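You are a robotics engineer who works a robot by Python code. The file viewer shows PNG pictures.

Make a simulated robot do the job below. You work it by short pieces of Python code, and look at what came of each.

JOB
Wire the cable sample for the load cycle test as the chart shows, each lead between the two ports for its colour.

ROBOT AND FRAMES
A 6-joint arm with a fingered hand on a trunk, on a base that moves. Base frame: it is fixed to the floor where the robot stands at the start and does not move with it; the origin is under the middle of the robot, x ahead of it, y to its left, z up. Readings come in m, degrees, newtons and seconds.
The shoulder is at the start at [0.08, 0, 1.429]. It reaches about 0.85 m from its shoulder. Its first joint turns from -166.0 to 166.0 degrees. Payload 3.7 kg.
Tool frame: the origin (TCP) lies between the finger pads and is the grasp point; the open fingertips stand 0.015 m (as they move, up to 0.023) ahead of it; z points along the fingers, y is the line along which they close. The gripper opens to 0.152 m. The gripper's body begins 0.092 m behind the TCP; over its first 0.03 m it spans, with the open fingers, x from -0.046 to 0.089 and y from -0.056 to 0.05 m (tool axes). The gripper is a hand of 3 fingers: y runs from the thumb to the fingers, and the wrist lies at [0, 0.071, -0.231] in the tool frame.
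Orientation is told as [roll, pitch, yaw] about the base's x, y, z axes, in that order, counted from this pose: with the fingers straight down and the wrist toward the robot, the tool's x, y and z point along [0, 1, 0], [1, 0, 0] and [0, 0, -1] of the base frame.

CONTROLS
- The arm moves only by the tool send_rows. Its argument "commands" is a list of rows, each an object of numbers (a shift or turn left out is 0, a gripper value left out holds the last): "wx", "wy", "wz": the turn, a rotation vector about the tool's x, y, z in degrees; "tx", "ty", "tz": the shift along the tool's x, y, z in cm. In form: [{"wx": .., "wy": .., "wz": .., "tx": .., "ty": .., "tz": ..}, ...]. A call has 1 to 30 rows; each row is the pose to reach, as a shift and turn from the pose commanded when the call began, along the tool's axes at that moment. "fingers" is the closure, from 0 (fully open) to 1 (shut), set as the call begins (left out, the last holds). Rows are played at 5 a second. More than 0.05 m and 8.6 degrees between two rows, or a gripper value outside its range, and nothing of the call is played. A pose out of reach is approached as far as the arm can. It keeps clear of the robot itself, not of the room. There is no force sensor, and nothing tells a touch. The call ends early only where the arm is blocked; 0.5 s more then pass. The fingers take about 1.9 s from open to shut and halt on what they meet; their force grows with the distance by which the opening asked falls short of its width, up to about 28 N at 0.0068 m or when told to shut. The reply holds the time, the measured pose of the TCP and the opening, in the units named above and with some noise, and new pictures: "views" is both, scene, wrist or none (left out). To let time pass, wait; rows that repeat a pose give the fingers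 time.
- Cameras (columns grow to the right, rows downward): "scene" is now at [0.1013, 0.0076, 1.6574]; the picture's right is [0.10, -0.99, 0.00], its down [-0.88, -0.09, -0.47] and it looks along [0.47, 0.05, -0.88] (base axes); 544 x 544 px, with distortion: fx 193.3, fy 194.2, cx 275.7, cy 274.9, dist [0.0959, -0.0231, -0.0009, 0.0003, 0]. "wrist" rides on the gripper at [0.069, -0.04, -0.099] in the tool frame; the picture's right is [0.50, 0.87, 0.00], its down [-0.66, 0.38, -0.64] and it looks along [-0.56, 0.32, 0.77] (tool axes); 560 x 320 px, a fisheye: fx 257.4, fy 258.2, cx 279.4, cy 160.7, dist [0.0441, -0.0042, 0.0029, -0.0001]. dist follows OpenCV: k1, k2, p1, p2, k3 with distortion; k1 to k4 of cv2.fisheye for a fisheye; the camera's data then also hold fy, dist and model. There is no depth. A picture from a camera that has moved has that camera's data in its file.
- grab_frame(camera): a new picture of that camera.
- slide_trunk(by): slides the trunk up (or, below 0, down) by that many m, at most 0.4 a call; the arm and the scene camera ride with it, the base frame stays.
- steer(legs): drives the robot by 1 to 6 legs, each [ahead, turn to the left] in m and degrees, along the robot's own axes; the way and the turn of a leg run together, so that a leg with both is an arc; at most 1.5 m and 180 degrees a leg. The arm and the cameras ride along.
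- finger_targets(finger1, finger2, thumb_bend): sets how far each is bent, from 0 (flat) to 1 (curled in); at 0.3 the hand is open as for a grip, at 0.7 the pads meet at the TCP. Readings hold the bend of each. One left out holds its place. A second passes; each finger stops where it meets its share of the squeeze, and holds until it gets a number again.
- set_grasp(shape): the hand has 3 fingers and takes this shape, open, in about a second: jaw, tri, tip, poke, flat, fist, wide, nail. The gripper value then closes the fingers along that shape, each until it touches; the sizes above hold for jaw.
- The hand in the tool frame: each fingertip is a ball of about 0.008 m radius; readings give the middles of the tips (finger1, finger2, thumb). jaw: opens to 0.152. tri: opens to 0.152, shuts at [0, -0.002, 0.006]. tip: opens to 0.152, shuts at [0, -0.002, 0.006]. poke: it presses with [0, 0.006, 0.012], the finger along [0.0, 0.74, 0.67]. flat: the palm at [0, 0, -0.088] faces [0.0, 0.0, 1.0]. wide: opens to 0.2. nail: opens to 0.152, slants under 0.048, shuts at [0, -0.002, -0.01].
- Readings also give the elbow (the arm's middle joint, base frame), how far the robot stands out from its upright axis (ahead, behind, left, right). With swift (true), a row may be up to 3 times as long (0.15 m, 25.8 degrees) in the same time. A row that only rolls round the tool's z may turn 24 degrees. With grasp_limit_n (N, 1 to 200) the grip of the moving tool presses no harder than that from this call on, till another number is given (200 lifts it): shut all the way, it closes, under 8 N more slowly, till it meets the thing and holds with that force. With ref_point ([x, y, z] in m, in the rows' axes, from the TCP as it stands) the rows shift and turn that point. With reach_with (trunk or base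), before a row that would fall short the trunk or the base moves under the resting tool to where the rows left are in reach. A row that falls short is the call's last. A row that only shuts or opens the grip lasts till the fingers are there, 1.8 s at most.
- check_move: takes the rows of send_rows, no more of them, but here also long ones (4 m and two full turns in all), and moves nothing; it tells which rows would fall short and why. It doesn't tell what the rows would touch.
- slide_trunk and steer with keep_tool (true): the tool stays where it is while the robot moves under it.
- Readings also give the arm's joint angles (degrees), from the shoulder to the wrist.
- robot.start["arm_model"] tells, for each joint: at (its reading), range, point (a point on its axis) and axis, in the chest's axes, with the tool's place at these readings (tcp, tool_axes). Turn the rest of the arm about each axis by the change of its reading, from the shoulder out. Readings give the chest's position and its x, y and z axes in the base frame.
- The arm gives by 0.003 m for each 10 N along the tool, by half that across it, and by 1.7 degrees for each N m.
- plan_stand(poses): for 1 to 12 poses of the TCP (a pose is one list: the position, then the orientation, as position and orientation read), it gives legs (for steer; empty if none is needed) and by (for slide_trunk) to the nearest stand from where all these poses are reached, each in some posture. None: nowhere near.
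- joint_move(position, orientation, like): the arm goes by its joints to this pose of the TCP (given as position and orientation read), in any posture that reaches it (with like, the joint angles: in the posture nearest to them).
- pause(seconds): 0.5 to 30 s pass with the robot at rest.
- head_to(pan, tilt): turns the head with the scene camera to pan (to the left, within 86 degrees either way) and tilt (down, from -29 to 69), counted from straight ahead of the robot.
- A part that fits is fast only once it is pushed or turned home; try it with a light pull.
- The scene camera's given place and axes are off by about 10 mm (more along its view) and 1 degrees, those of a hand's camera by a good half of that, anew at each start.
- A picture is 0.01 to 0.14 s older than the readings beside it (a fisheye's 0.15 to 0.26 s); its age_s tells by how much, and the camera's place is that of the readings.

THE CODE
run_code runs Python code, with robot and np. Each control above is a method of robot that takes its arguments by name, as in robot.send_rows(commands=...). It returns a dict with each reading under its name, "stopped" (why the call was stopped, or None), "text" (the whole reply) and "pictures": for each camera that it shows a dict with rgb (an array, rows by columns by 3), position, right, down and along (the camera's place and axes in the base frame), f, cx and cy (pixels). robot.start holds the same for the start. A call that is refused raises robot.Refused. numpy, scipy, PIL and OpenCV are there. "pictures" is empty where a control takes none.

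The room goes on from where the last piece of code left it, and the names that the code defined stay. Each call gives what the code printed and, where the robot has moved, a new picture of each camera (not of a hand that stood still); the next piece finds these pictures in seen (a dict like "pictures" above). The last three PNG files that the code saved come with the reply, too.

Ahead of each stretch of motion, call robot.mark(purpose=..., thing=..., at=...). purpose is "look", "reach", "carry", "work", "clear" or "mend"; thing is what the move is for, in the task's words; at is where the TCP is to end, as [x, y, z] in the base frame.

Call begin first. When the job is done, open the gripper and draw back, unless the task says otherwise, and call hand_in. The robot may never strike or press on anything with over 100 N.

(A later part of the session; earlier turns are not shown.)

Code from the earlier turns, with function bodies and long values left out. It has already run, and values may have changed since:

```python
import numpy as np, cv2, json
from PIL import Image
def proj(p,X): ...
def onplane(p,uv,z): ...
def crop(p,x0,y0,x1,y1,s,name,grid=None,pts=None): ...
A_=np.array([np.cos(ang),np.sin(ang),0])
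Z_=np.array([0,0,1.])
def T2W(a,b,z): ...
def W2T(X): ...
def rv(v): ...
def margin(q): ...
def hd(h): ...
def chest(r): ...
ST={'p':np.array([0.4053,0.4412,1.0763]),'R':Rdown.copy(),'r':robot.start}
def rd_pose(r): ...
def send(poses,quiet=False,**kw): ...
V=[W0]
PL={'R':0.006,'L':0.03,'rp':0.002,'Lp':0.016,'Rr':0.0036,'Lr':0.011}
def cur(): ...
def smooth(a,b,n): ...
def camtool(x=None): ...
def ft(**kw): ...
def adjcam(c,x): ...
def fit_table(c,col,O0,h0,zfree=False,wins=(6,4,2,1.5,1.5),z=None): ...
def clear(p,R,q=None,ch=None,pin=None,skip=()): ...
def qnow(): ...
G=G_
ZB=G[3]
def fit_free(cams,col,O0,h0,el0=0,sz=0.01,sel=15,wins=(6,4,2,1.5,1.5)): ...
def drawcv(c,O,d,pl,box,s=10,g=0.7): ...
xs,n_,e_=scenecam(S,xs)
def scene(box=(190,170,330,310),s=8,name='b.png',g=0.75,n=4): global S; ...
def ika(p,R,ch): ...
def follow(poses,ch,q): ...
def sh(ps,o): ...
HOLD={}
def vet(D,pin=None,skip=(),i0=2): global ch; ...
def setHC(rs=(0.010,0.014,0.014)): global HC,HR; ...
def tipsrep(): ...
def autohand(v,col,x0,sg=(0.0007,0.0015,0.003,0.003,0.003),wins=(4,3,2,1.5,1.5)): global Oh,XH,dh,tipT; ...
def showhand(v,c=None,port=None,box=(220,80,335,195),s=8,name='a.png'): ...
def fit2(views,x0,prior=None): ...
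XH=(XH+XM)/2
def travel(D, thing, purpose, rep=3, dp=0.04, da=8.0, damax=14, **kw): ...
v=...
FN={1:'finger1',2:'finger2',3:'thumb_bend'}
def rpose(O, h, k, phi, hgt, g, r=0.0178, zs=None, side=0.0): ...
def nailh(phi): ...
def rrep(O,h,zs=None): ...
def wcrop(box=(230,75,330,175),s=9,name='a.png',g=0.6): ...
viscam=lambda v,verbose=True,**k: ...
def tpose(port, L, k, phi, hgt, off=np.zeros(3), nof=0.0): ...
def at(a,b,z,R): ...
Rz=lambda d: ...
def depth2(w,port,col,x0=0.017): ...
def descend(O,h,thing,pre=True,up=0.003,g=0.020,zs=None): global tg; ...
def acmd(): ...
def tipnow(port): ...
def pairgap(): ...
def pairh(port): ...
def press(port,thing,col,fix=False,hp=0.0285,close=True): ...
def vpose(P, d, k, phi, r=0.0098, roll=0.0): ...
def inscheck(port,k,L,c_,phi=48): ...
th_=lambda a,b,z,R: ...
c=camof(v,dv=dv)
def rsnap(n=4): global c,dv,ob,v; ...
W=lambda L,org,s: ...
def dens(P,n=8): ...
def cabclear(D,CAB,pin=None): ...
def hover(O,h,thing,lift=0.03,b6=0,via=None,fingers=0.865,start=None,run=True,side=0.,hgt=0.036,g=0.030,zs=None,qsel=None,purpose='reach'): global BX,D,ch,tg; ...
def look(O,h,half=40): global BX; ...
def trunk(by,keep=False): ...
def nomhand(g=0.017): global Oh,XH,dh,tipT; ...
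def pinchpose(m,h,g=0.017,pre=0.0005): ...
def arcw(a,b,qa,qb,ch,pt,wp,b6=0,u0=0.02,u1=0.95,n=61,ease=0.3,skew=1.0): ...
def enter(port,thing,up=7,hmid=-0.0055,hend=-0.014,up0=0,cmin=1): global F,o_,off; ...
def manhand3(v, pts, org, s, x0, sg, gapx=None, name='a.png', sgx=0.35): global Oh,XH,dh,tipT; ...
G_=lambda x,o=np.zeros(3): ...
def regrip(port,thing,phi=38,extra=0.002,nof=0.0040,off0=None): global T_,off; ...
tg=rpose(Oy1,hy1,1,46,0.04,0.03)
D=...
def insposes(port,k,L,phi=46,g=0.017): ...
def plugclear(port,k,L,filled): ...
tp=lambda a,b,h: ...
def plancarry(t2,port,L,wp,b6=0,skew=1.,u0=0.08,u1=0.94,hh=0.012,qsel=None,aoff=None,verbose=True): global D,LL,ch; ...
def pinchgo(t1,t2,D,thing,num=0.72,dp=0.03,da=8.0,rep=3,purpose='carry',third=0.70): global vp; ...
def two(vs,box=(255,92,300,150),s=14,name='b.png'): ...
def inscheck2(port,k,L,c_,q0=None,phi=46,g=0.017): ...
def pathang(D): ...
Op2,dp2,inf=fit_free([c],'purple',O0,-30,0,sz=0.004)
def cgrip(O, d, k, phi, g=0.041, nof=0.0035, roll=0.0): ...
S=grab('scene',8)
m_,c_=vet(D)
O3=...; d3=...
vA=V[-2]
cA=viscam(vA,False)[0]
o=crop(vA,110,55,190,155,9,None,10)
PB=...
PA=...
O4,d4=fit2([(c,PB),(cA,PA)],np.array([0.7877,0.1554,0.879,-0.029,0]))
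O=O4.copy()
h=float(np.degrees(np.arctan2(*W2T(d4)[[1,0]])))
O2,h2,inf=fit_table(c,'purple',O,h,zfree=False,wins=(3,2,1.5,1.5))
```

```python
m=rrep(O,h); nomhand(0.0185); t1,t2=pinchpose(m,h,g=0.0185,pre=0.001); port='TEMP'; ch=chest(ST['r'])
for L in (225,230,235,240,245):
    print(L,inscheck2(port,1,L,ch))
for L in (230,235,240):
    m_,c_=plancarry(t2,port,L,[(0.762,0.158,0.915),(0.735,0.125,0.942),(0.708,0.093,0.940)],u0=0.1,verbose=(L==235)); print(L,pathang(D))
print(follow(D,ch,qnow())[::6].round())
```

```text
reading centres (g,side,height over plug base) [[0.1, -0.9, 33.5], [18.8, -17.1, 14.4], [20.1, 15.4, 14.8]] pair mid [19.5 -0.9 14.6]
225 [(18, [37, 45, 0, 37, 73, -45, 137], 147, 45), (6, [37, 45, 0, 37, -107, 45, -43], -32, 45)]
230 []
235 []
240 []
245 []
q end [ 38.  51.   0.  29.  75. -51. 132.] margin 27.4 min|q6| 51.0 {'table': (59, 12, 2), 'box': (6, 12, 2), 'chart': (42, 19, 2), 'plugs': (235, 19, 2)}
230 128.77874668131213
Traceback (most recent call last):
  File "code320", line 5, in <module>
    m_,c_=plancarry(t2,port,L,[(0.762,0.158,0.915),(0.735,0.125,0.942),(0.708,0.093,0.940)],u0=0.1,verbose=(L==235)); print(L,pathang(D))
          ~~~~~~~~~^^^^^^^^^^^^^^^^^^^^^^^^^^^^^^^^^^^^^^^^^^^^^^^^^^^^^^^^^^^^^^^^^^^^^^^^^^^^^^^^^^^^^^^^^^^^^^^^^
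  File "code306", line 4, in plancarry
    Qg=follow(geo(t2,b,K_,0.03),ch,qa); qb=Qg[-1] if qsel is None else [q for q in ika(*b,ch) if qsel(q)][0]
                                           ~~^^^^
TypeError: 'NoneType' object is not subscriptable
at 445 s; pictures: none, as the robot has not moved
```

```python
m_,c_=plancarry(t2,port,226,[(0.762,0.158,0.915),(0.735,0.125,0.942),(0.708,0.093,0.940)],u0=0.1,aoff=T2W(0.001,0.001,0)); DC=D
def hfit(w,col,x0=None,sg=(0.0007,0.0015,0.003,0.008,0.004),wins=(6,4,3,2,1.5,1.5)):
    return autohand(w,col,XH if x0 is None else x0,sg=sg,wins=wins)
if m_>5 and c_>=3 and pinchgo(t1,t2,DC[:36],'purple lead first plug',rep=2):
    hfit(vp,'purple'); a_=showhand(vp,box=(235,80,335,185),s=6,name=None); hfit(v,'purple'); b_=showhand(v,box=(235,80,335,185),s=6,name=None); Image.fromarray(np.hstack([a_,b_])).save('a.png')
```

```text
[[0.805, 0.146, 0.877], [0.801, 0.146, 0.892], [0.792, 0.139, 0.903], [0.781, 0.13, 0.91], [0.768, 0.119, 0.914], [0.753, 0.109, 0.915], [0.738, 0.1, 0.914], [0.724, 0.094, 0.912], [0.713, 0.09, 0.907], [0.706, 0.088, 0.897], [0.701, 0.082, 0.885]]
q end [ 37.  45.   0.  42.  69. -49. 142.] margin 26.8 min|q6| 49.0 {'table': (59, 12, 2), 'box': (6, 12, 2), 'chart': (42, 19, 2), 'plugs': (235, 19, 2)}
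t 446.2 stopped None tcp [0.7711 0.1624 0.8951] err mm [-1.3  0.1  0.3] rot [-0.2  0.1  0. ] q [13.3, 49.4, 0.0, 38.4, 31.7, -63.2, 51.5] w 0.0211 bend [0.65, 0.65, 0.64] chz 1.3251
t 447.5 stopped None tcp [0.7718 0.1627 0.9005] err mm [-0.6  0.4  5.7] rot [-0.3 -0.4  0.2] q [13.2, 49.5, 0.0, 39.0, 31.7, -63.4, 51.6] w 0.0 bend [0.67, 0.61, 0.77] chz 1.3258
tips r,z [(0.0124, 0.0078), (0.024, 0.0094), (0.0043, -0.0019)]
tips [[10.8, 6.1, 7.8], [-20.7, 12.1, 9.4], [-0.5, 4.3, -1.9]] gap 24.4
rings {'TAP2': 14, 'PROBE': 19, 'VLO': 28, 'TEMP': 32, 'TAP1': 29} dv [2.3 2.4 1.5] [-0.01 -0.05  0.07] med 0.23 actual-cmd [0.6 1.4 0.8]
t 451.8 stopped None tcp [0.7272 0.1119 0.9508] err mm [-1.2 -0.5 -1.1] rot [ 0.  -0.1  0.2] q [24.6, 49.2, 0.0, 51.6, 46.2, -61.4, 119.0] w 0.0014 bend [0.68, 0.68, 0.77] chz 1.3261
tips [[9.8, 6.1, 7.0], [-9.7, 4.8, 6.5], [-0.2, 4.5, -6.2]] gap 15.9
rings {'PROBE': 16, 'TEMP': 17, 'A3': 36, 'A4': 36, 'TAP1': 24, 'VHI': 36} dv [ 2.8 -1.6  1.6] [-0.01  0.03  0.11] med 0.12 actual-cmd [ 2.1 -1.3  1.2]
hand fit [ 0.3 -5.5 19.4 -2.5  2.7] sd [0.7 1.4 0.7 6.6 3.1] 3 0.2
hand fit [ 0.3 -5.5 19.4 -2.5  2.7] sd [0.7 1.5 3.  8.  4. ] 0 nan
at 452 s; pictures: scene, wrist, a.png
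```

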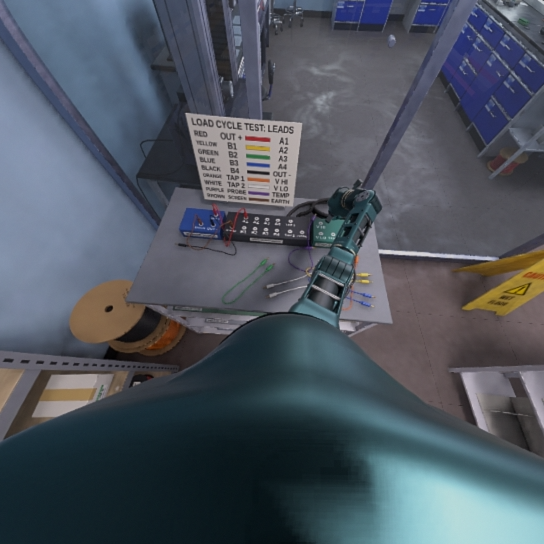

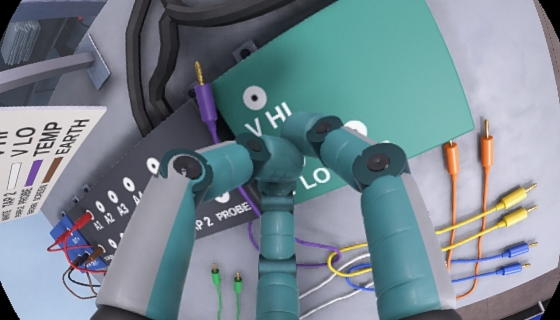

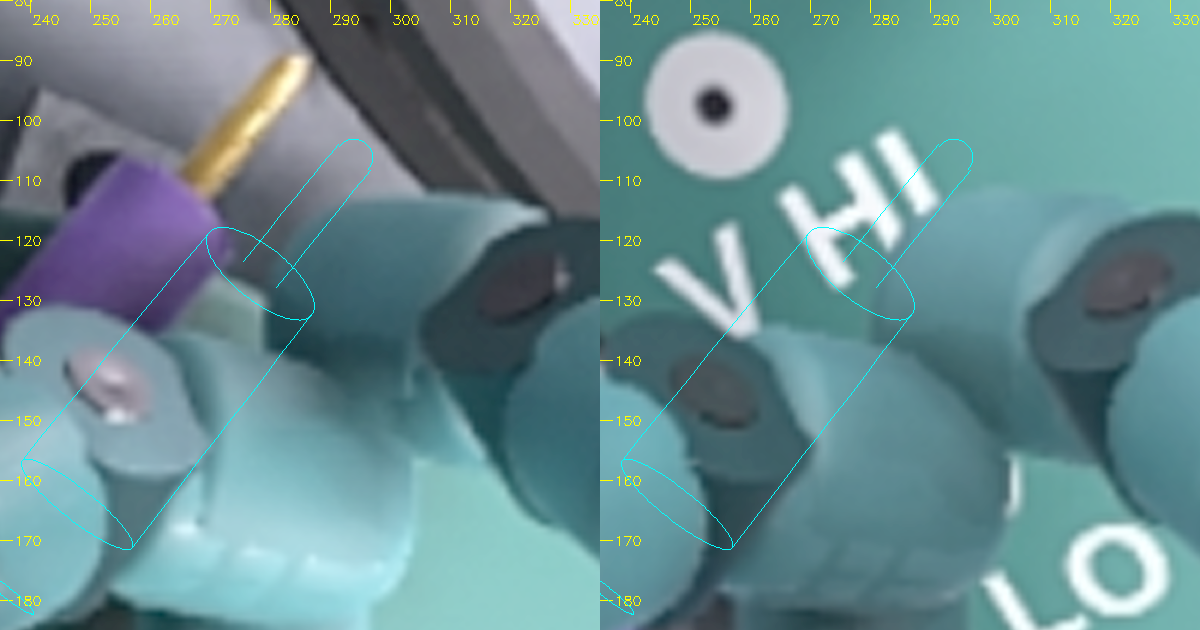

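```python
rsnap(8); wcrop((165,45,275,225),5,'a.png',0.75); wcrop((230,200,400,320),7,'b.png',0.8); wcrop((370,110,560,320),5,'c.png',0.8)
O0=onplane(c,np.array([[203.,85.]]),ZB+0.002)[0]
Op2,dp2,inf=fit_free([c],'purple',O0,-15,0,sz=0.008)
```

```text
rings {'PROBE': 16, 'TEMP': 17, 'A3': 36, 'A4': 36, 'TAP1': 24, 'VHI': 36} dv [ 2.8 -1.6  1.6] [-0.01  0.03  0.11] med 0.12 actual-cmd [ 2.1 -1.3  1.2]
fit [0.7914 0.1621 0.89  ] h,el [-19.   -2.3] sd [0.2 0.6 1.1 1.3 1.9] 41 0.24
at 452 s; pictures: a.png, b.png, c.png
```

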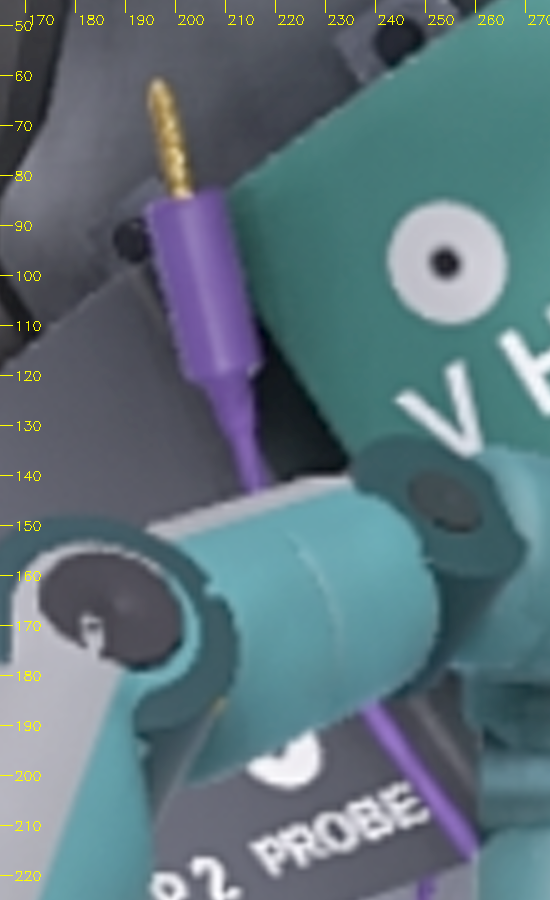

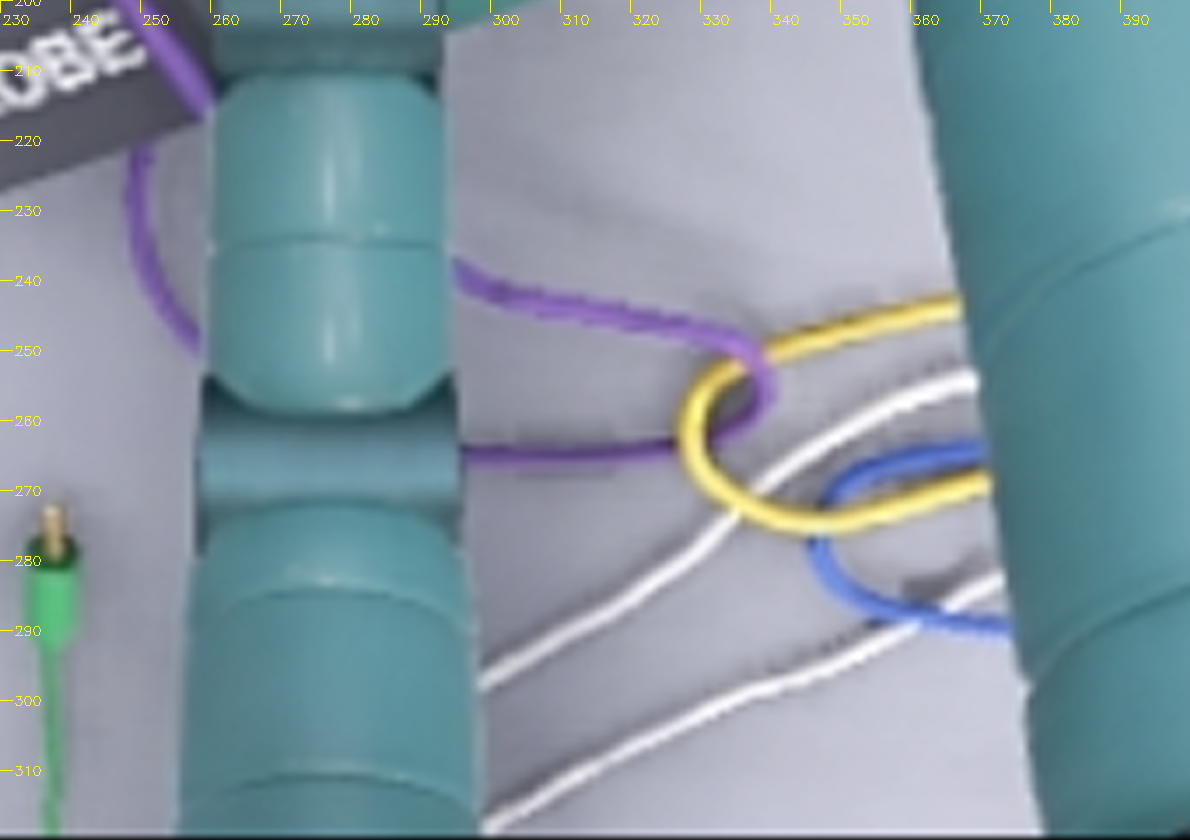

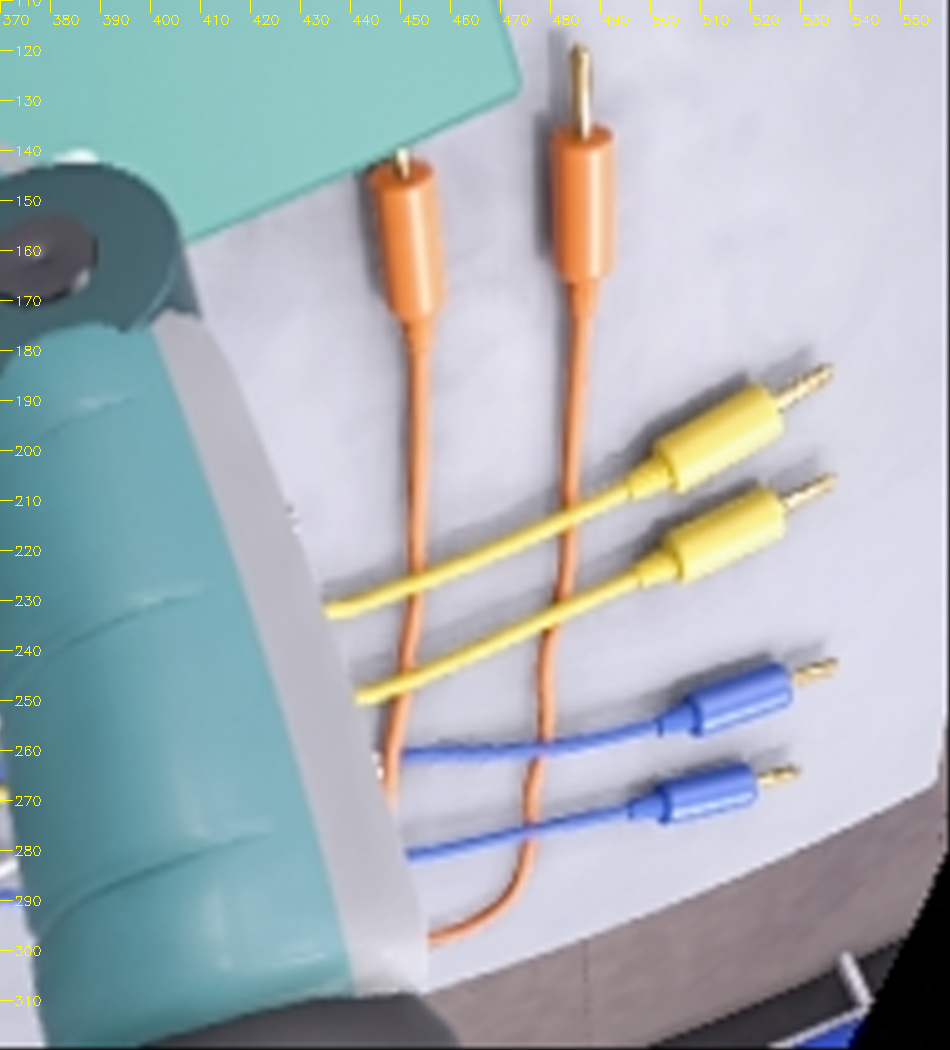

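```python
scene((215,245,315,315),12,'b.png',n=10,g=0.8); Sc=adjcam(S,xs)
G=G if False else globals()['G']
Og1,hg1,inf=fit_table(c,'green',tp(0.58,0.365,-40),-40); print(W2T(Og1),hg1,inf['n'],inf['rms'])
Og2,hg2,inf=fit_table(c,'green',tp(0.555,0.334,-40),-40); print(W2T(Og2),hg2,inf['n'],inf['rms'])
o=drawcv(c,Og1,hd(hg1),PL,np.array([200,255,255,305]),14); o2=drawcv(c,Og2,hd(hg2),PL,np.array([200,255,255,305]),14); Image.fromarray(np.hstack([o,o2])).save('a.png')
ch=chest(ST['r'])
for port in ('A3','B2'):
    print(port,[(L,[(round(margin(q)),int(q[5]),int(q[6])) for q in ika(*tpose(port,L,1,46,0.05,nof=0.0035),ch) if margin(q)>3 and q[5]<0],clear(*tpose(port,L,1,46,0.04,nof=0.0035))['chart'][0]) for L in range(180,276,10)])
```

```text
[0.5681 0.3717 0.826 ] -34.99512276620247 39 0.40430368020706065
[0.5419 0.3419 0.826 ] -38.976522038990055 39 0.4427675924497019
A3 [(180, [(56, -59, -67)], 59), (190, [(66, -48, -79)], 56), (200, [(70, -38, -94)], 53), (210, [(56, -30, -115)], 48), (220, [(28, -27, -144)], 44), (230, [], 38), (240, [(11, -34, 160)], 31), (250, [(26, -41, 134)], 21), (260, [], -2), (270, [], -22)]
B2 [(180, [(46, -69, -69)], 119), (190, [(56, -58, -79)], 117), (200, [(61, -48, -91)], 114), (210, [(60, -39, -108)], 109), (220, [(41, -34, -131)], 105), (230, [(15, -34, -156)], 99), (240, [], 92), (250, [(9, -44, 163)], 79), (260, [(24, -51, 147)], 56), (270, [(21, -57, 125)], 34)]
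at 452 s; pictures: b.png, a.png
```

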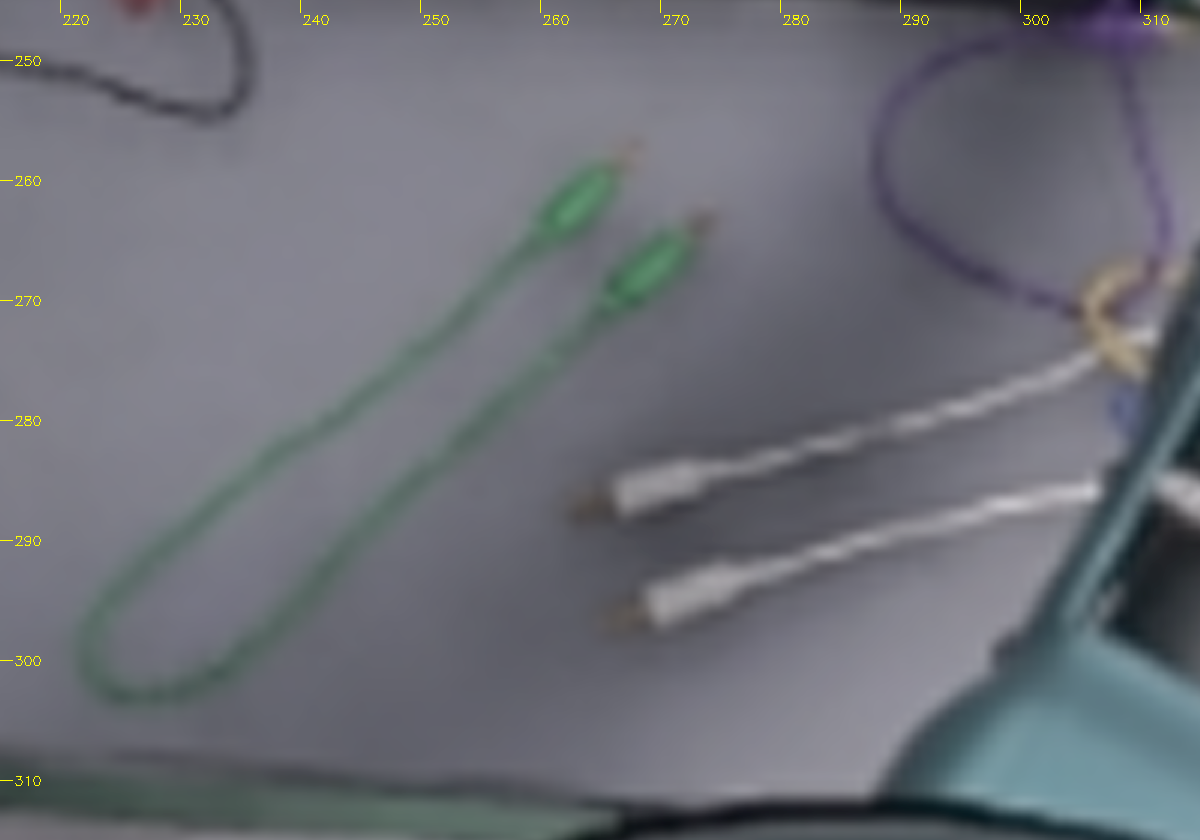

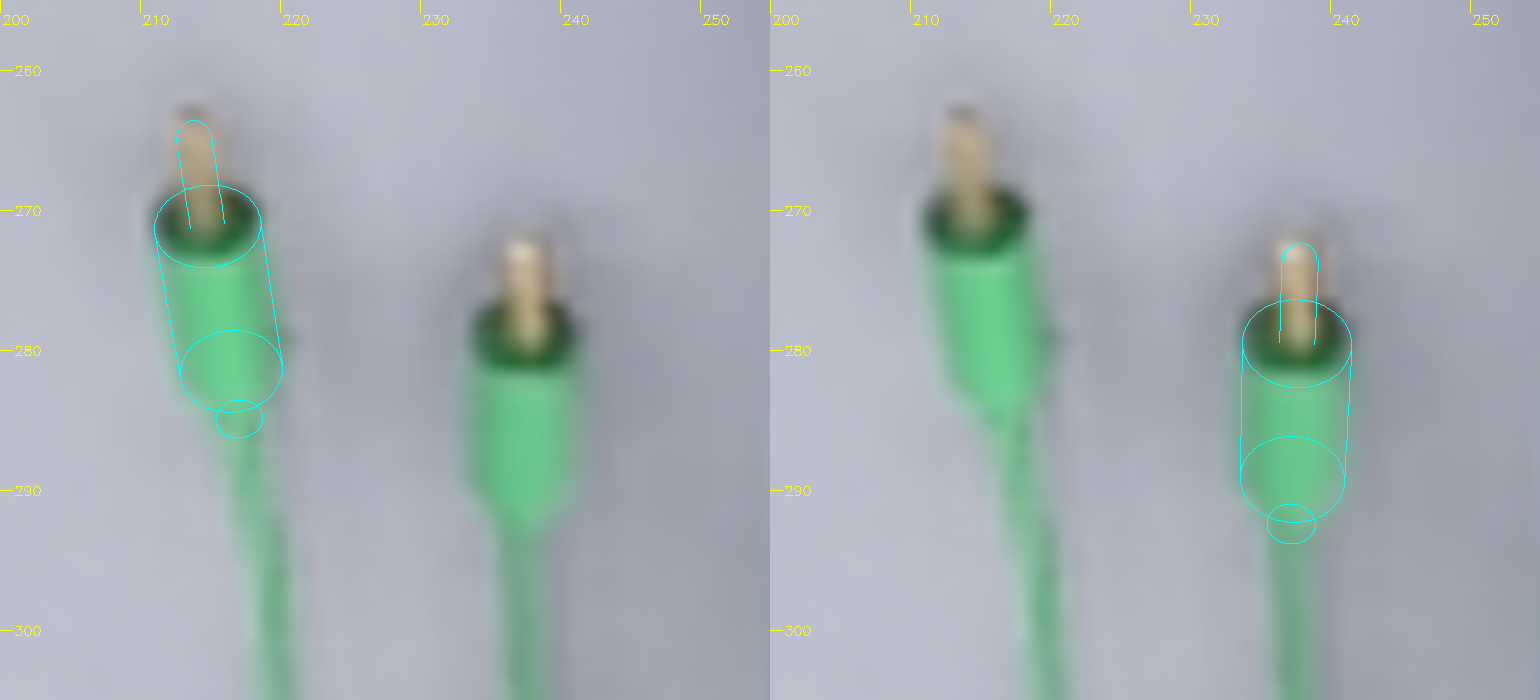

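```python
K_=1; PHI=46; O,h=Og1.copy(),-37.; ct=camtool()
for hg,g_,sd in ((0.034,0.048,0),(0.030,0.048,0),(0.028,0.046,0.0),(0.030,0.046,0.005),(0.0125,0.042,0)):
    p,R=rpose(O,h,1,46,hg,g_,side=sd); print(hg,g_,sd,proj(ct,(np.array([O+0.018*hd(h),O,O-0.028*hd(h),O-0.038*hd(h)])-p)@R).round().tolist())
setHC((0.018,0.018,0.018))
ok=hover(O,h,'green lead first plug',lift=0.0,b6=0,hgt=0.030,g=0.048,run=False,via=(-0.02*A_,-0.01*A_)); print(np.array([W2T(p) for p,R in D[::10]]).round(3),pathang(D))
m_,c_=vet(D)
if m_>5 and c_>10 and travel(D,'green lead first plug','reach',fingers=0.865):
    tipsrep(); rsnap(6); O2,h2,inf=fit_table(c,'green',O,h); print(W2T(O2),h2,inf['n'],inf['rms'],inf['sd']); Image.fromarray(drawcv(c,O2,hd(h2),PL,np.array([225,60,345,180]),8)).save('a.png')
```

```text
0.034 0.048 0 [[302.0, 82.0], [286.0, 98.0], [258.0, 127.0], [248.0, 138.0]]
0.03 0.048 0 [[306.0, 82.0], [290.0, 99.0], [262.0, 128.0], [251.0, 139.0]]
0.028 0.046 0.0 [[306.0, 84.0], [290.0, 101.0], [262.0, 130.0], [251.0, 142.0]]
0.03 0.046 0.005 [[307.0, 90.0], [292.0, 106.0], [264.0, 136.0], [254.0, 147.0]]
0.0125 0.042 0 [[320.0, 87.0], [303.0, 105.0], [273.0, 138.0], [261.0, 151.0]]
q end [-26.   5.   0. 106.  -1. -72. 109.] margin 28 min|q6| 61.0 max dq 1.8 {'table': (18, 12, 60), 'box': (51, 6, 20), 'chart': (120, 19, 23), 'plugs': (147, 19, 60)}
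q end [-26.   5.   0. 106.  -1. -72. 109.] margin 27.6 min|q6| 61.0 {'table': (18, 12, 60), 'box': (51, 6, 20), 'chart': (120, 19, 23), 'plugs': (147, 19, 60)}
[[0.728 0.112 0.952]
 [0.701 0.142 0.952]
 [0.663 0.194 0.949]
 [0.62  0.257 0.94 ]
 [0.579 0.319 0.924]
 [0.547 0.37  0.898]
 [0.532 0.399 0.86 ]] 70.98539834219548
q end [-26.   5.   0. 106.  -1. -72. 109.] margin 27.6 min|q6| 61.0 {'table': (18, 12, 60), 'box': (51, 6, 20), 'chart': (120, 19, 23), 'plugs': (147, 19, 60)}
t 454.6 stopped None tcp [0.5283 0.3974 0.859 ] err mm [-3.3 -1.9 -1.3] rot [ 0.  -0.1  0.2] q [-25.6, 4.8, 0.0, 106.1, -0.7, -71.6, 109.0] w 0.0202 bend [0.64, 0.65, 0.65] chz 1.3261
tips [[16.4, 9.0, 6.8], [-15.4, 8.5, 6.0], [0.0, -17.7, 5.8]] gap 30.4
too few ring points
[0.567 0.377 0.826] -35.94924785675953 48 0.3966882689083125 [0.0002 0.0001 0.0003 0.    ]
at 455 s; pictures: scene, wrist, a.png
```

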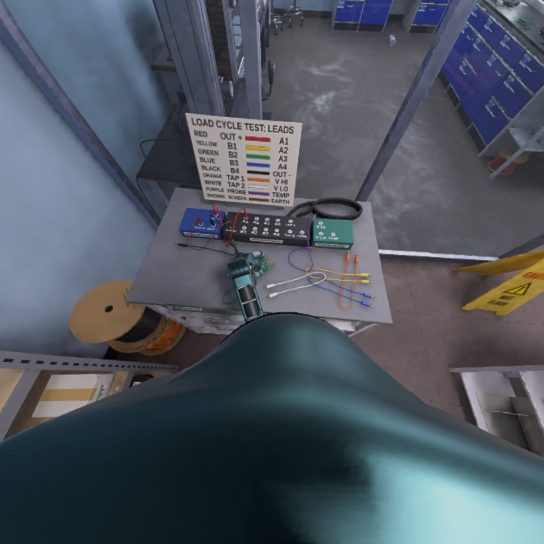

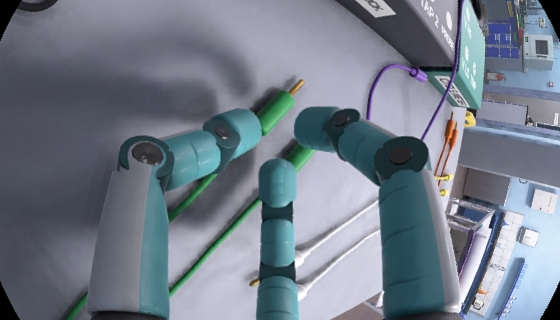

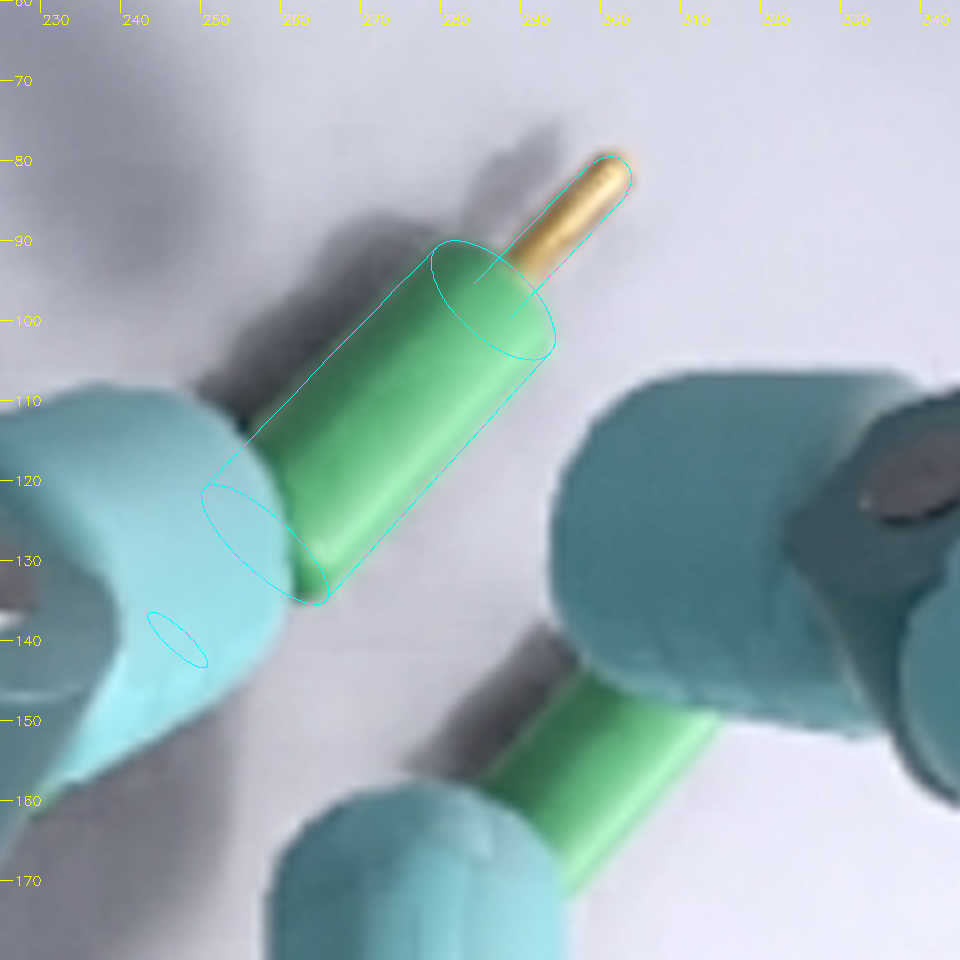

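```python
O,h=O2.copy(),h2; off=acmd(); print(W2T(off)*1000)
def cdown(O,h,thing,g=0.041,pre=0.0015,zs=None,r=0.014,fingers=0.895,purpose='reach',off=None):
    global tg
    off=acmd() if off is None else off; zs_=O[2]-0.006 if zs is None else zs
    tg=sh(rpose(O,h,K_,PHI,nailh(PHI)-pre,g,r=r,zs=zs_),off); mid=(tg[0]+0.011*Z_-0.002*hd(h),tg[1]); m2=(tg[0]+0.004*Z_-0.0005*hd(h),tg[1])
    setHC((r,r,r)); m_,c_=vet([cur(),mid,m2,tg])
    if m_<1: return False
    robot.mark(purpose=purpose,thing=thing,at=tg[0].tolist())
    send([mid,m2,tg,tg,tg],fingers=fingers); tipsrep(); rsnap(5); rrep(O,h); return True
cdown(O,h,'green lead first plug')
O3,d3,inf=fit_free([c],'green',O,h,0,sz=0.003,wins=(4,3,2,1.5)); rrep(O3,h); Image.fromarray(drawcv(c,O,hd(h),PL,np.array([225,70,345,190]),8)).save('a.png')
```

```text
[-1.0565  1.6221 -0.8367]
q end [-25.   5.   0. 102.   0. -67. 108.] margin 41.5 min|q6| 67.0 {'table': (-1, 6, 3), 'box': (88, 2, 3), 'chart': (258, 19, 3), 'plugs': (139, 19, 3)}
t 455.7 stopped None tcp [0.5334 0.3986 0.8394] err mm [-2.1 -0.3 -1.3] rot [-0.  -0.2 -0. ] q [-25.0, 4.7, 0.0, 102.0, 0.2, -67.3, 107.6] w 0.015 bend [0.66, 0.66, 0.66] chz 1.3261
tips [[13.9, 7.5, 5.9], [-14.4, 8.7, 5.9], [0.2, -15.5, 5.9]] gap 28.3
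rings {'TAP2': 4, 'PROBE': 25} dv [0.5 0.  0.8] [-0.02 -0.01  0.01] med 0.1 actual-cmd [-1.3  0.9  0.8]
reading centres (g,side,height over plug base) [[24.5, -0.3, 28.2], [41.6, -15.4, 11.5], [41.2, 12.9, 12.0]] pair mid [41.4 -1.3 11.8]
fit [0.5669 0.3733 0.8234] h,el [-34.3   3.7] sd [0.2 0.8 0.9 0.8 1.3] 34 0.28
reading centres (g,side,height over plug base) [[26.5, 2.7, 30.8], [43.7, -12.4, 14.1], [43.3, 15.9, 14.6]] pair mid [43.5  1.7 14.4]
at 456 s; pictures: scene, wrist, a.png
```

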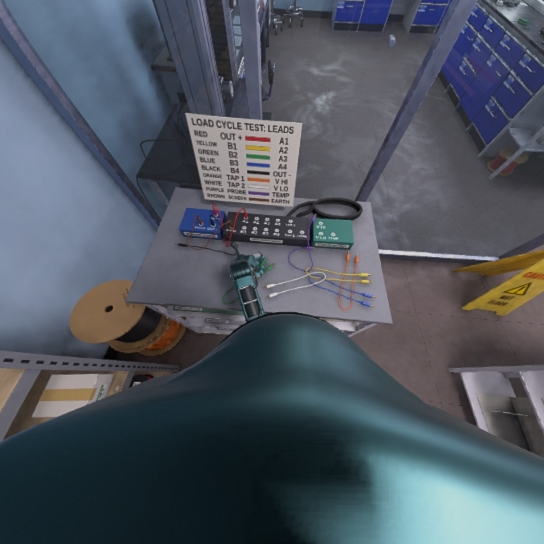

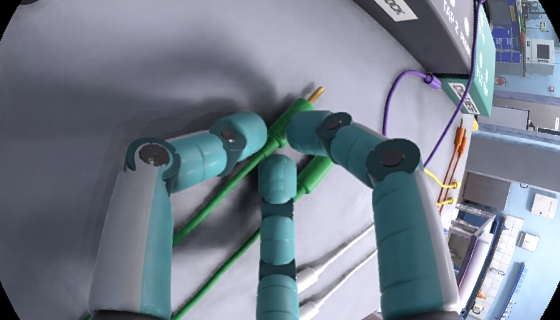

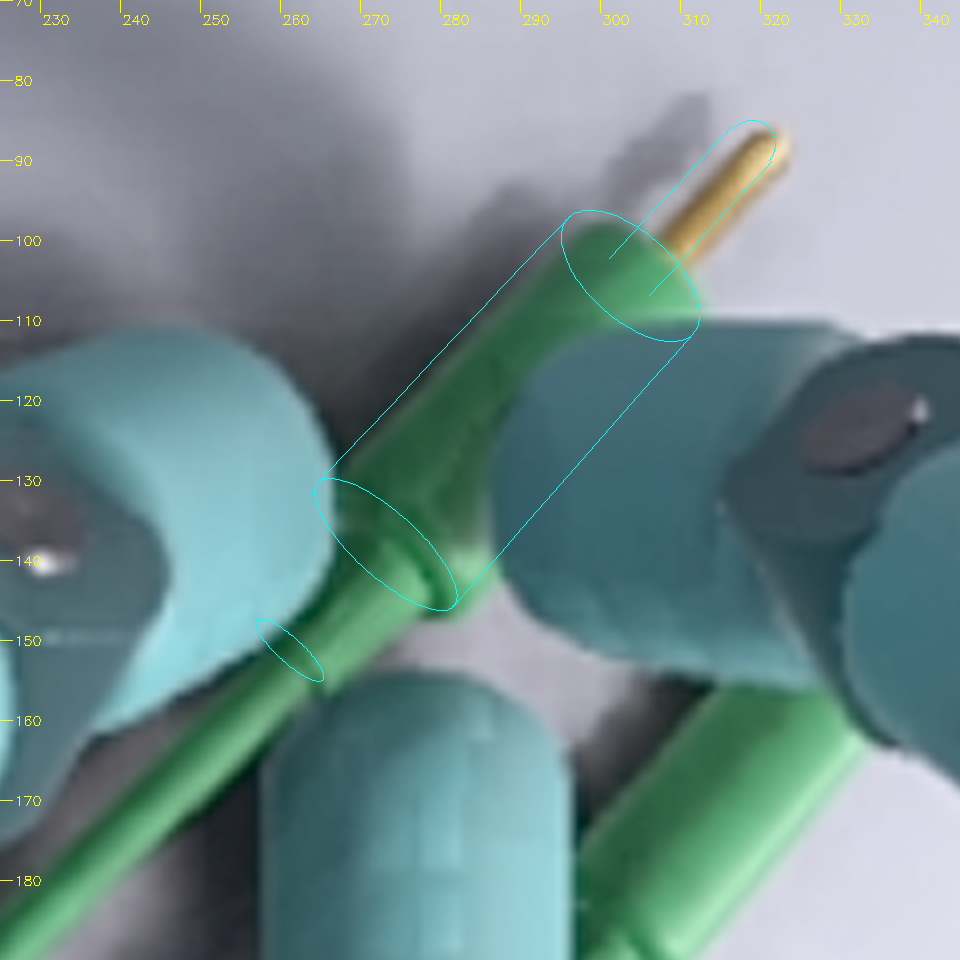

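```python
p_,R_=cur(); t2=(p_-0.002*Z_,R_)
send([t2,t2,t2]); tipsrep(); ft(finger2=0.705,thumb_bend=0.705); tipsrep(); HOLD.update(k=K_,phi=PHI); rsnap(4)
XH=np.array([0,-0.002,0.038,0,0]); hfit(v,'green',sg=(0.001,0.003,0.003,0.005,0.004)); showhand(v,box=(225,70,345,190))
```

```text
t 456.4 stopped None tcp [0.5336 0.3989 0.839 ] err mm [-2.  -0.   0.3] rot [ 0.1 -0.3 -0. ] q [-25.0, 4.7, 0.0, 101.8, 0.3, -67.0, 107.6] w 0.015 bend [0.66, 0.66, 0.66] chz 1.3261
tips [[13.9, 7.5, 5.9], [-14.4, 8.7, 5.9], [0.2, -15.5, 5.9]] gap 28.3
t 457.6 stopped None tcp [0.5332 0.4    0.8388] err mm [-2.3  1.   0.1] rot [ 0.1 -0.2 -0. ] q [-25.1, 4.7, 0.0, 101.9, 0.2, -67.1, 107.7] w 0.006 bend [0.66, 0.69, 0.7] chz 1.3247
tips r,z [(0.0158, 0.0059), (0.0091, 0.0066), (0.0083, 0.0089)]
tips [[13.9, 7.5, 5.9], [-7.4, 5.3, 6.6], [0.6, -8.3, 8.9]] gap 15.9
rings {'TAP2': 3, 'PROBE': 25} dv [0.4 0.2 0.6] [-0.01 -0.01  0.  ] med 0.1 actual-cmd [-2.1  1.1  2.3]
hand fit [ 0.8 -2.4 44.8 -5.9 -9.8] sd [0.8 1.6 0.7 1.3 0.6] 29 0.32
at 458 s; pictures: scene, wrist, a.png
```

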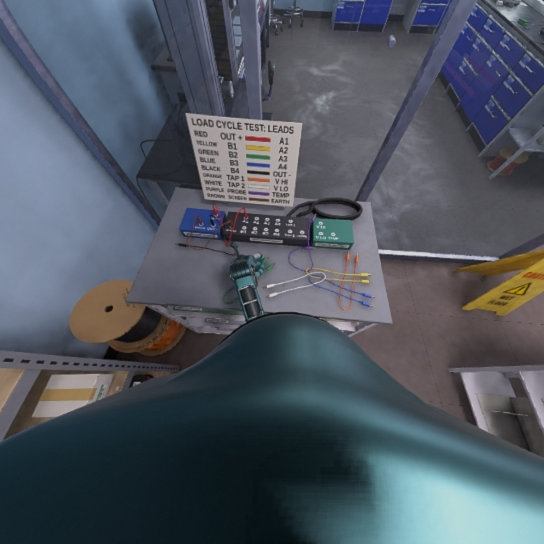

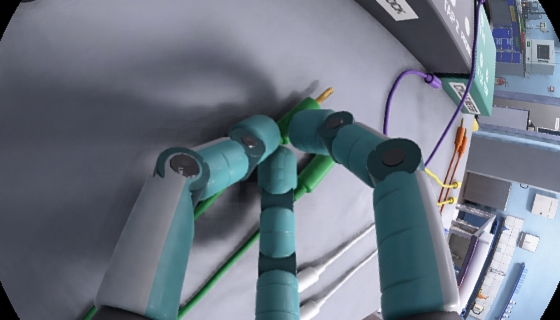

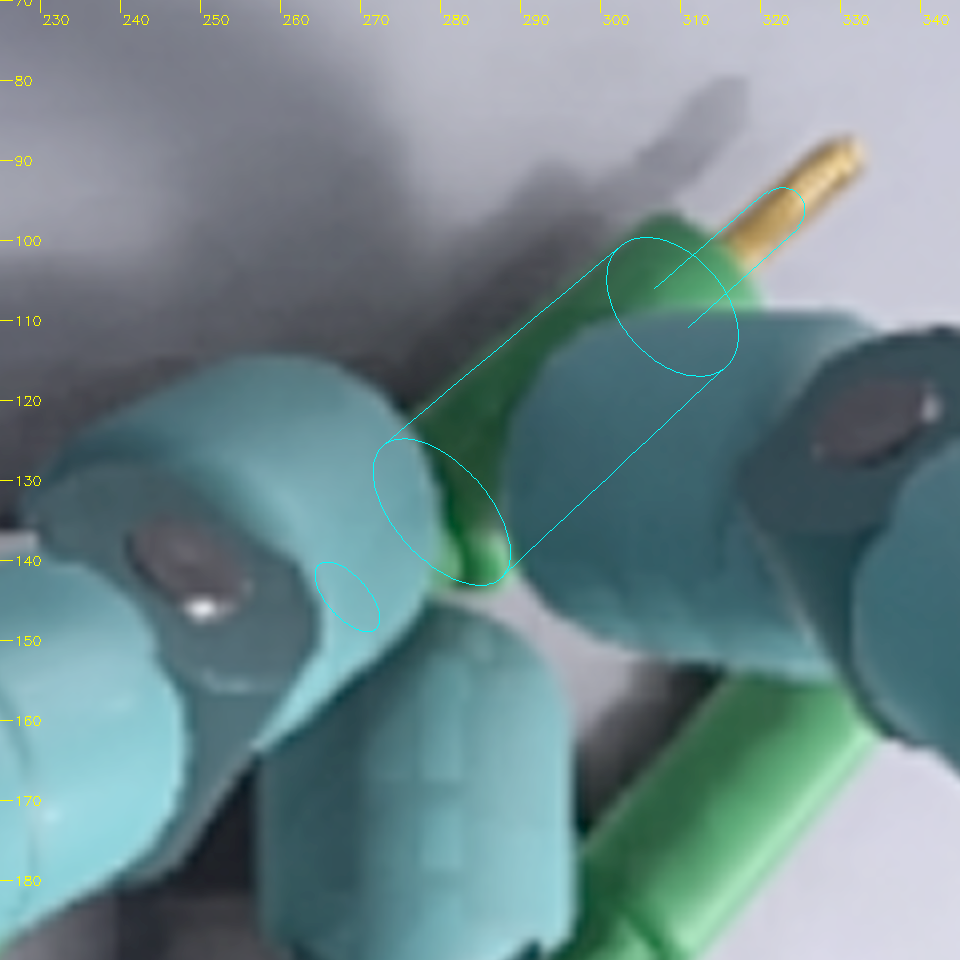

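```python
v0=v; t3=(t2[0]+0.03*Z_+0.008*hd(h),t2[1]); robot.mark(purpose='carry',thing='green lead first plug',at=t3[0].tolist())
send(smooth(t2,t3,4)+[t3]); tipsrep(); rsnap(4)
Image.fromarray(np.hstack([(255*(crop(w,255,70,345,170,7,None,10)/255.)**0.7).astype(np.uint8) for w in (v0,v)])).save('a.png')
```

```text
t 458.9 stopped None tcp [0.5393 0.3938 0.868 ] err mm [-2.8 -0.5 -0.7] rot [ 0.  -0.  -0.1] q [-23.8, 6.2, 0.0, 106.3, 1.1, -73.1, 106.4] w 0.0028 bend [0.66, 0.69, 0.7] chz 1.3255
tips [[13.9, 7.5, 5.9], [-8.2, 5.7, 6.1], [0.3, -3.6, 7.2]] gap 12.6
rings {'TAP2': 14, 'PROBE': 36, 'VLO': 25} dv [ 0.5  0.2 -0.5] [ 0.04 -0.03  0.02] med 0.1 actual-cmd [-1.9 -1.  -0.5]
at 459 s; pictures: scene, wrist, a.png
```

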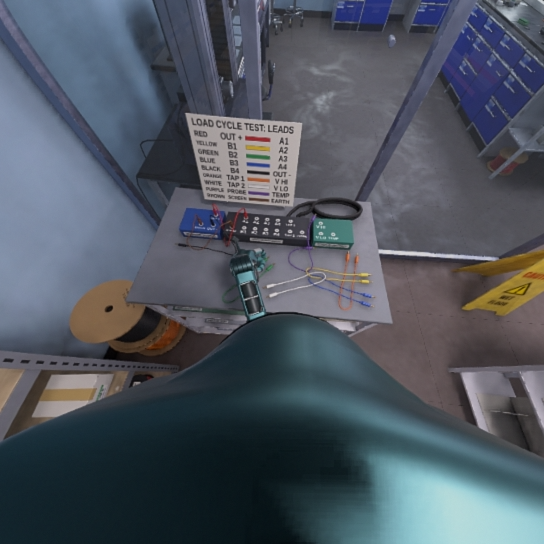

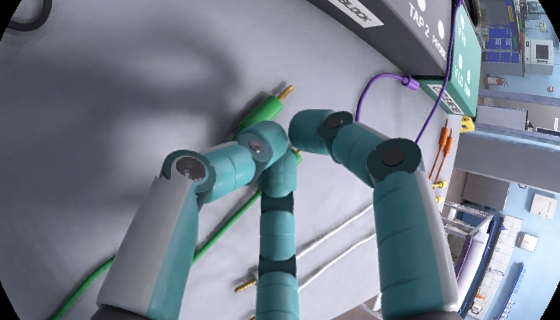

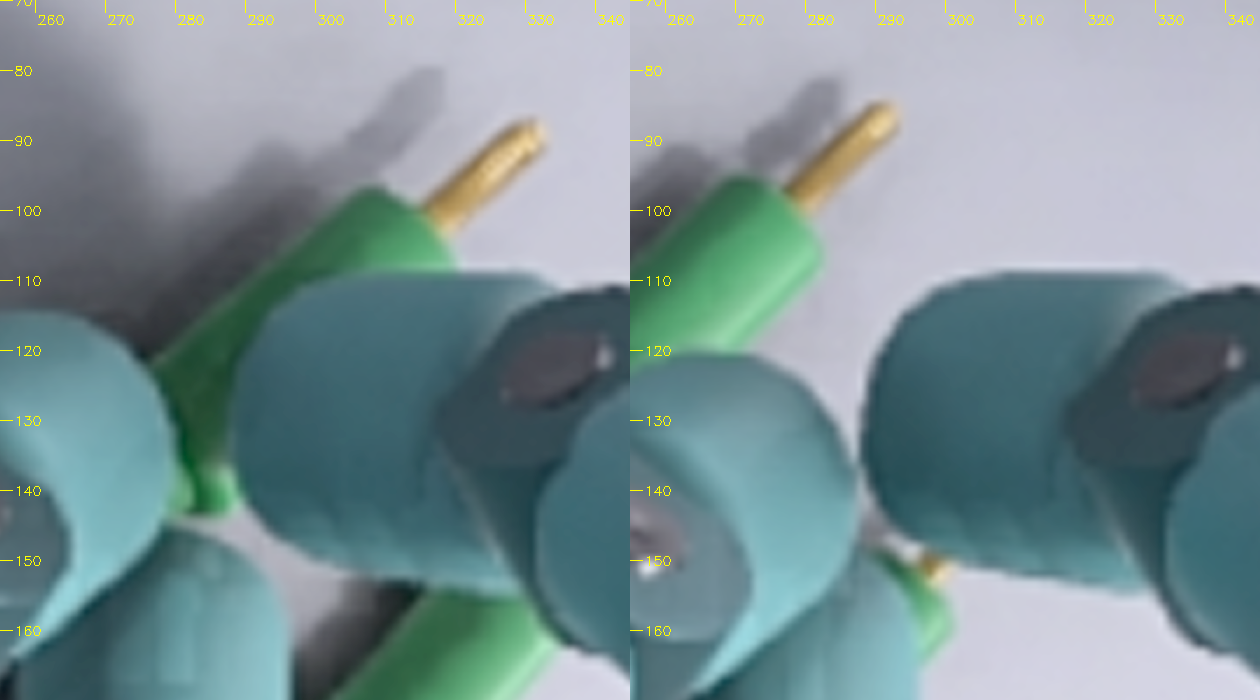

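```python
O,h,inf=fit_table(c,'green',O+0.002*hd(h),h-2); print(W2T(O),h,inf['n'],inf['rms'])
descend(O,h,'green lead first plug',pre=True,g=0.019,up=0.002)
O2,h2,inf=fit_table(c,'green',O,h,wins=(3,2,1.5,1.5)); print(W2T(O2),h2,inf['n'],inf['rms'],inf['sd']); m=rrep(O2,h2); Image.fromarray(drawcv(c,O2,hd(h2),PL,np.array([225,85,325,185]),9)).save('a.png')
```

```text
[0.5732 0.3717 0.826 ] -36.99563300689105 43 0.38399483219730857
q end [-21.   8.   0.  99.   2. -68. 104.] margin 40.9 min|q6| 68.0 {'table': (2, 6, 79), 'box': (65, 2, 77), 'chart': (231, 19, 59), 'plugs': (124, 19, 72)}
t 459.8 stopped None tcp [0.5393 0.3939 0.8679] err mm [-2.7 -0.3 -0.8] rot [ 0.  -0.  -0.1] q [-23.8, 6.2, 0.0, 106.3, 1.1, -73.1, 106.4] w 0.0087 bend [0.7, 0.65, 0.65] chz 1.3255
tips r,z [(0.009, 0.0058), (0.0175, 0.0057), (0.0176, 0.0066)]
t 461.3 stopped None tcp [0.5592 0.3819 0.8446] err mm [-2.5 -0.8 -0.5] rot [-0.1 -0.1  0.2] q [-21.1, 7.9, 0.0, 99.0, 2.4, -67.6, 104.3] w 0.0087 bend [0.7, 0.65, 0.65] chz 1.3255
tips [[8.1, 4.0, 5.8], [-14.6, 9.7, 5.7], [0.4, -17.6, 6.6]] gap 31.2
rings {'TAP2': 21, 'PROBE': 32, 'VLO': 22, 'TEMP': 19} dv [0.9 0.5 1.1] [ 0.01 -0.04 -0.01] med 0.1 actual-cmd [-1.9  0.8  0.9]
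reading centres (g,side,height over plug base) [[7.3, 2.0, 28.1], [19.4, -14.4, 16.5], [19.4, 16.8, 15.4]] pair mid [19.4  1.2 16. ]
[0.5727 0.3722 0.826 ] -35.25420208552359 12 0.4250210904932623 [0.0001 0.0003 0.0008 0.    ]
reading centres (g,side,height over plug base) [[6.6, 2.0, 28.1], [19.1, -13.9, 16.5], [18.2, 17.2, 15.4]] pair mid [18.7  1.6 16. ]
at 461 s; pictures: scene, wrist, a.png
```

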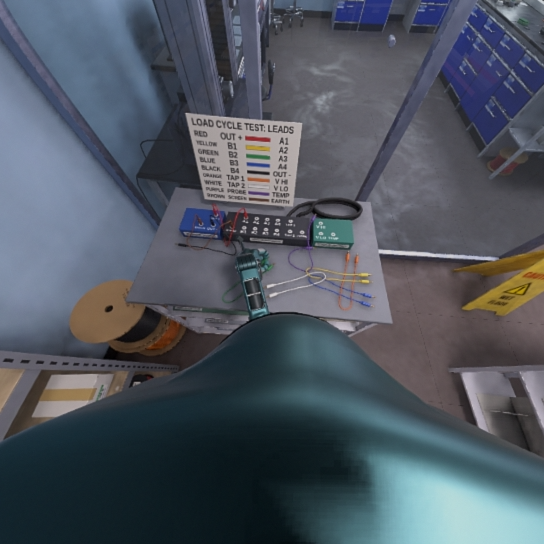

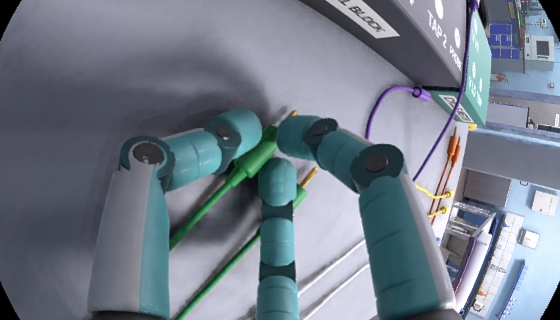

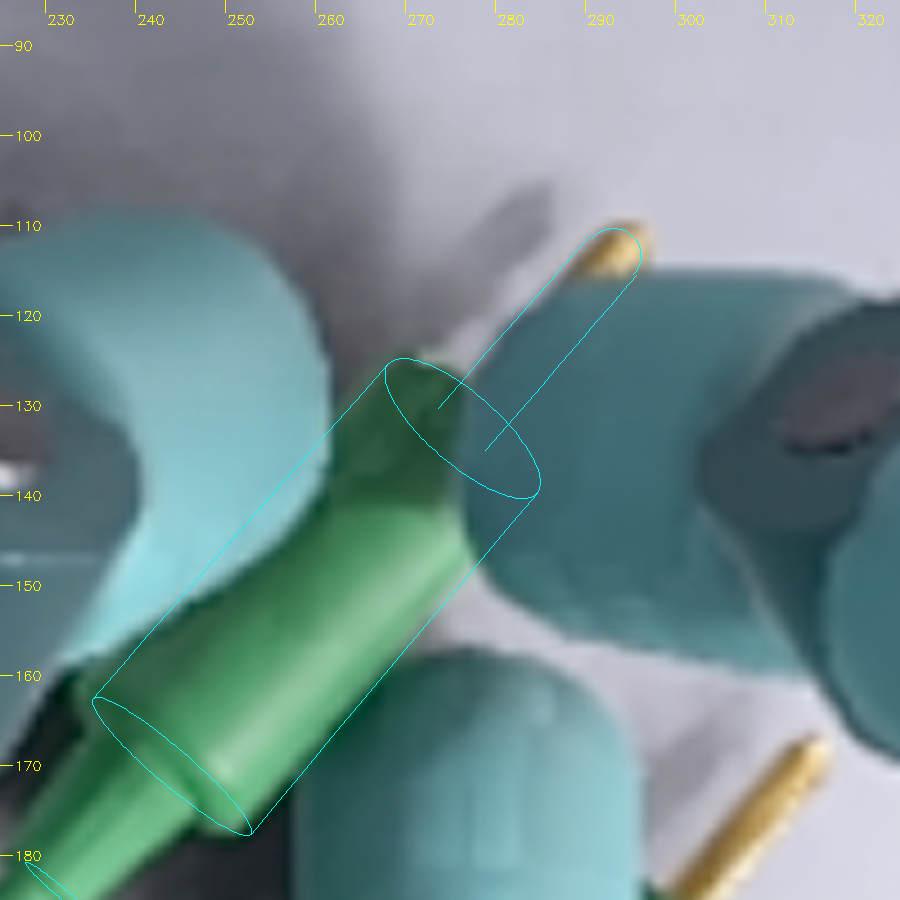

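```python
m=np.array([0.019,0.0013,0.016]); nomhand(0.0185); t1,t2=pinchpose(m,h,g=0.0185,pre=0.0008)
def pinch2(t1,t2,thing,lim=13,num=0.72,purpose='reach'):
    global vp
    robot.mark(purpose=purpose,thing=thing,at=t2[0].tolist())
    send([t1,t2,t2],grasp_limit_n=lim); ft(**{FN[j]:num for j in (1,2,3) if j!=K_}); tipsrep(); HOLD.update(k=K_,phi=PHI); rsnap(3); vp=v
pinch2(t1,t2,'green lead first plug'); hfit(v,'green'); showhand(v,box=(225,85,325,185),s=9)
```

```text
t 462.3 stopped None tcp [0.559  0.382  0.8404] err mm [-2.3  0.7 -0.1] rot [ 0.1 -0.3  0.2] q [-20.8, 7.7, 0.0, 98.3, 2.6, -66.5, 104.0] w 0.0072 bend [0.7, 0.65, 0.66] chz 1.3255
t 463.4 stopped None tcp [0.5585 0.3819 0.8405] err mm [-2.8  0.5  0. ] rot [-0.  -0.3  0.2] q [-20.8, 7.6, 0.0, 98.4, 2.6, -66.6, 104.0] w 0.0045 bend [0.7, 0.67, 0.69] chz 1.3255
tips r,z [(0.009, 0.0058), (0.0135, 0.0071), (0.014, 0.0075)]
tips [[8.1, 4.0, 5.8], [-11.7, 6.8, 7.1], [-0.3, -14.0, 7.5]] gap 23.7
rings {'TAP2': 20, 'PROBE': 32, 'VLO': 18, 'TEMP': 14} dv [2.  0.8 0.5] [ 0.01 -0.02  0.02] med 0.09 actual-cmd [-1.6  1.   1.9]
hand fit [ 0.2 -4.3 15.5  8.5  3.3] sd [0.7 1.4 0.3 2.7 1.5] 8 0.19
at 463 s; pictures: scene, wrist, a.png
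```

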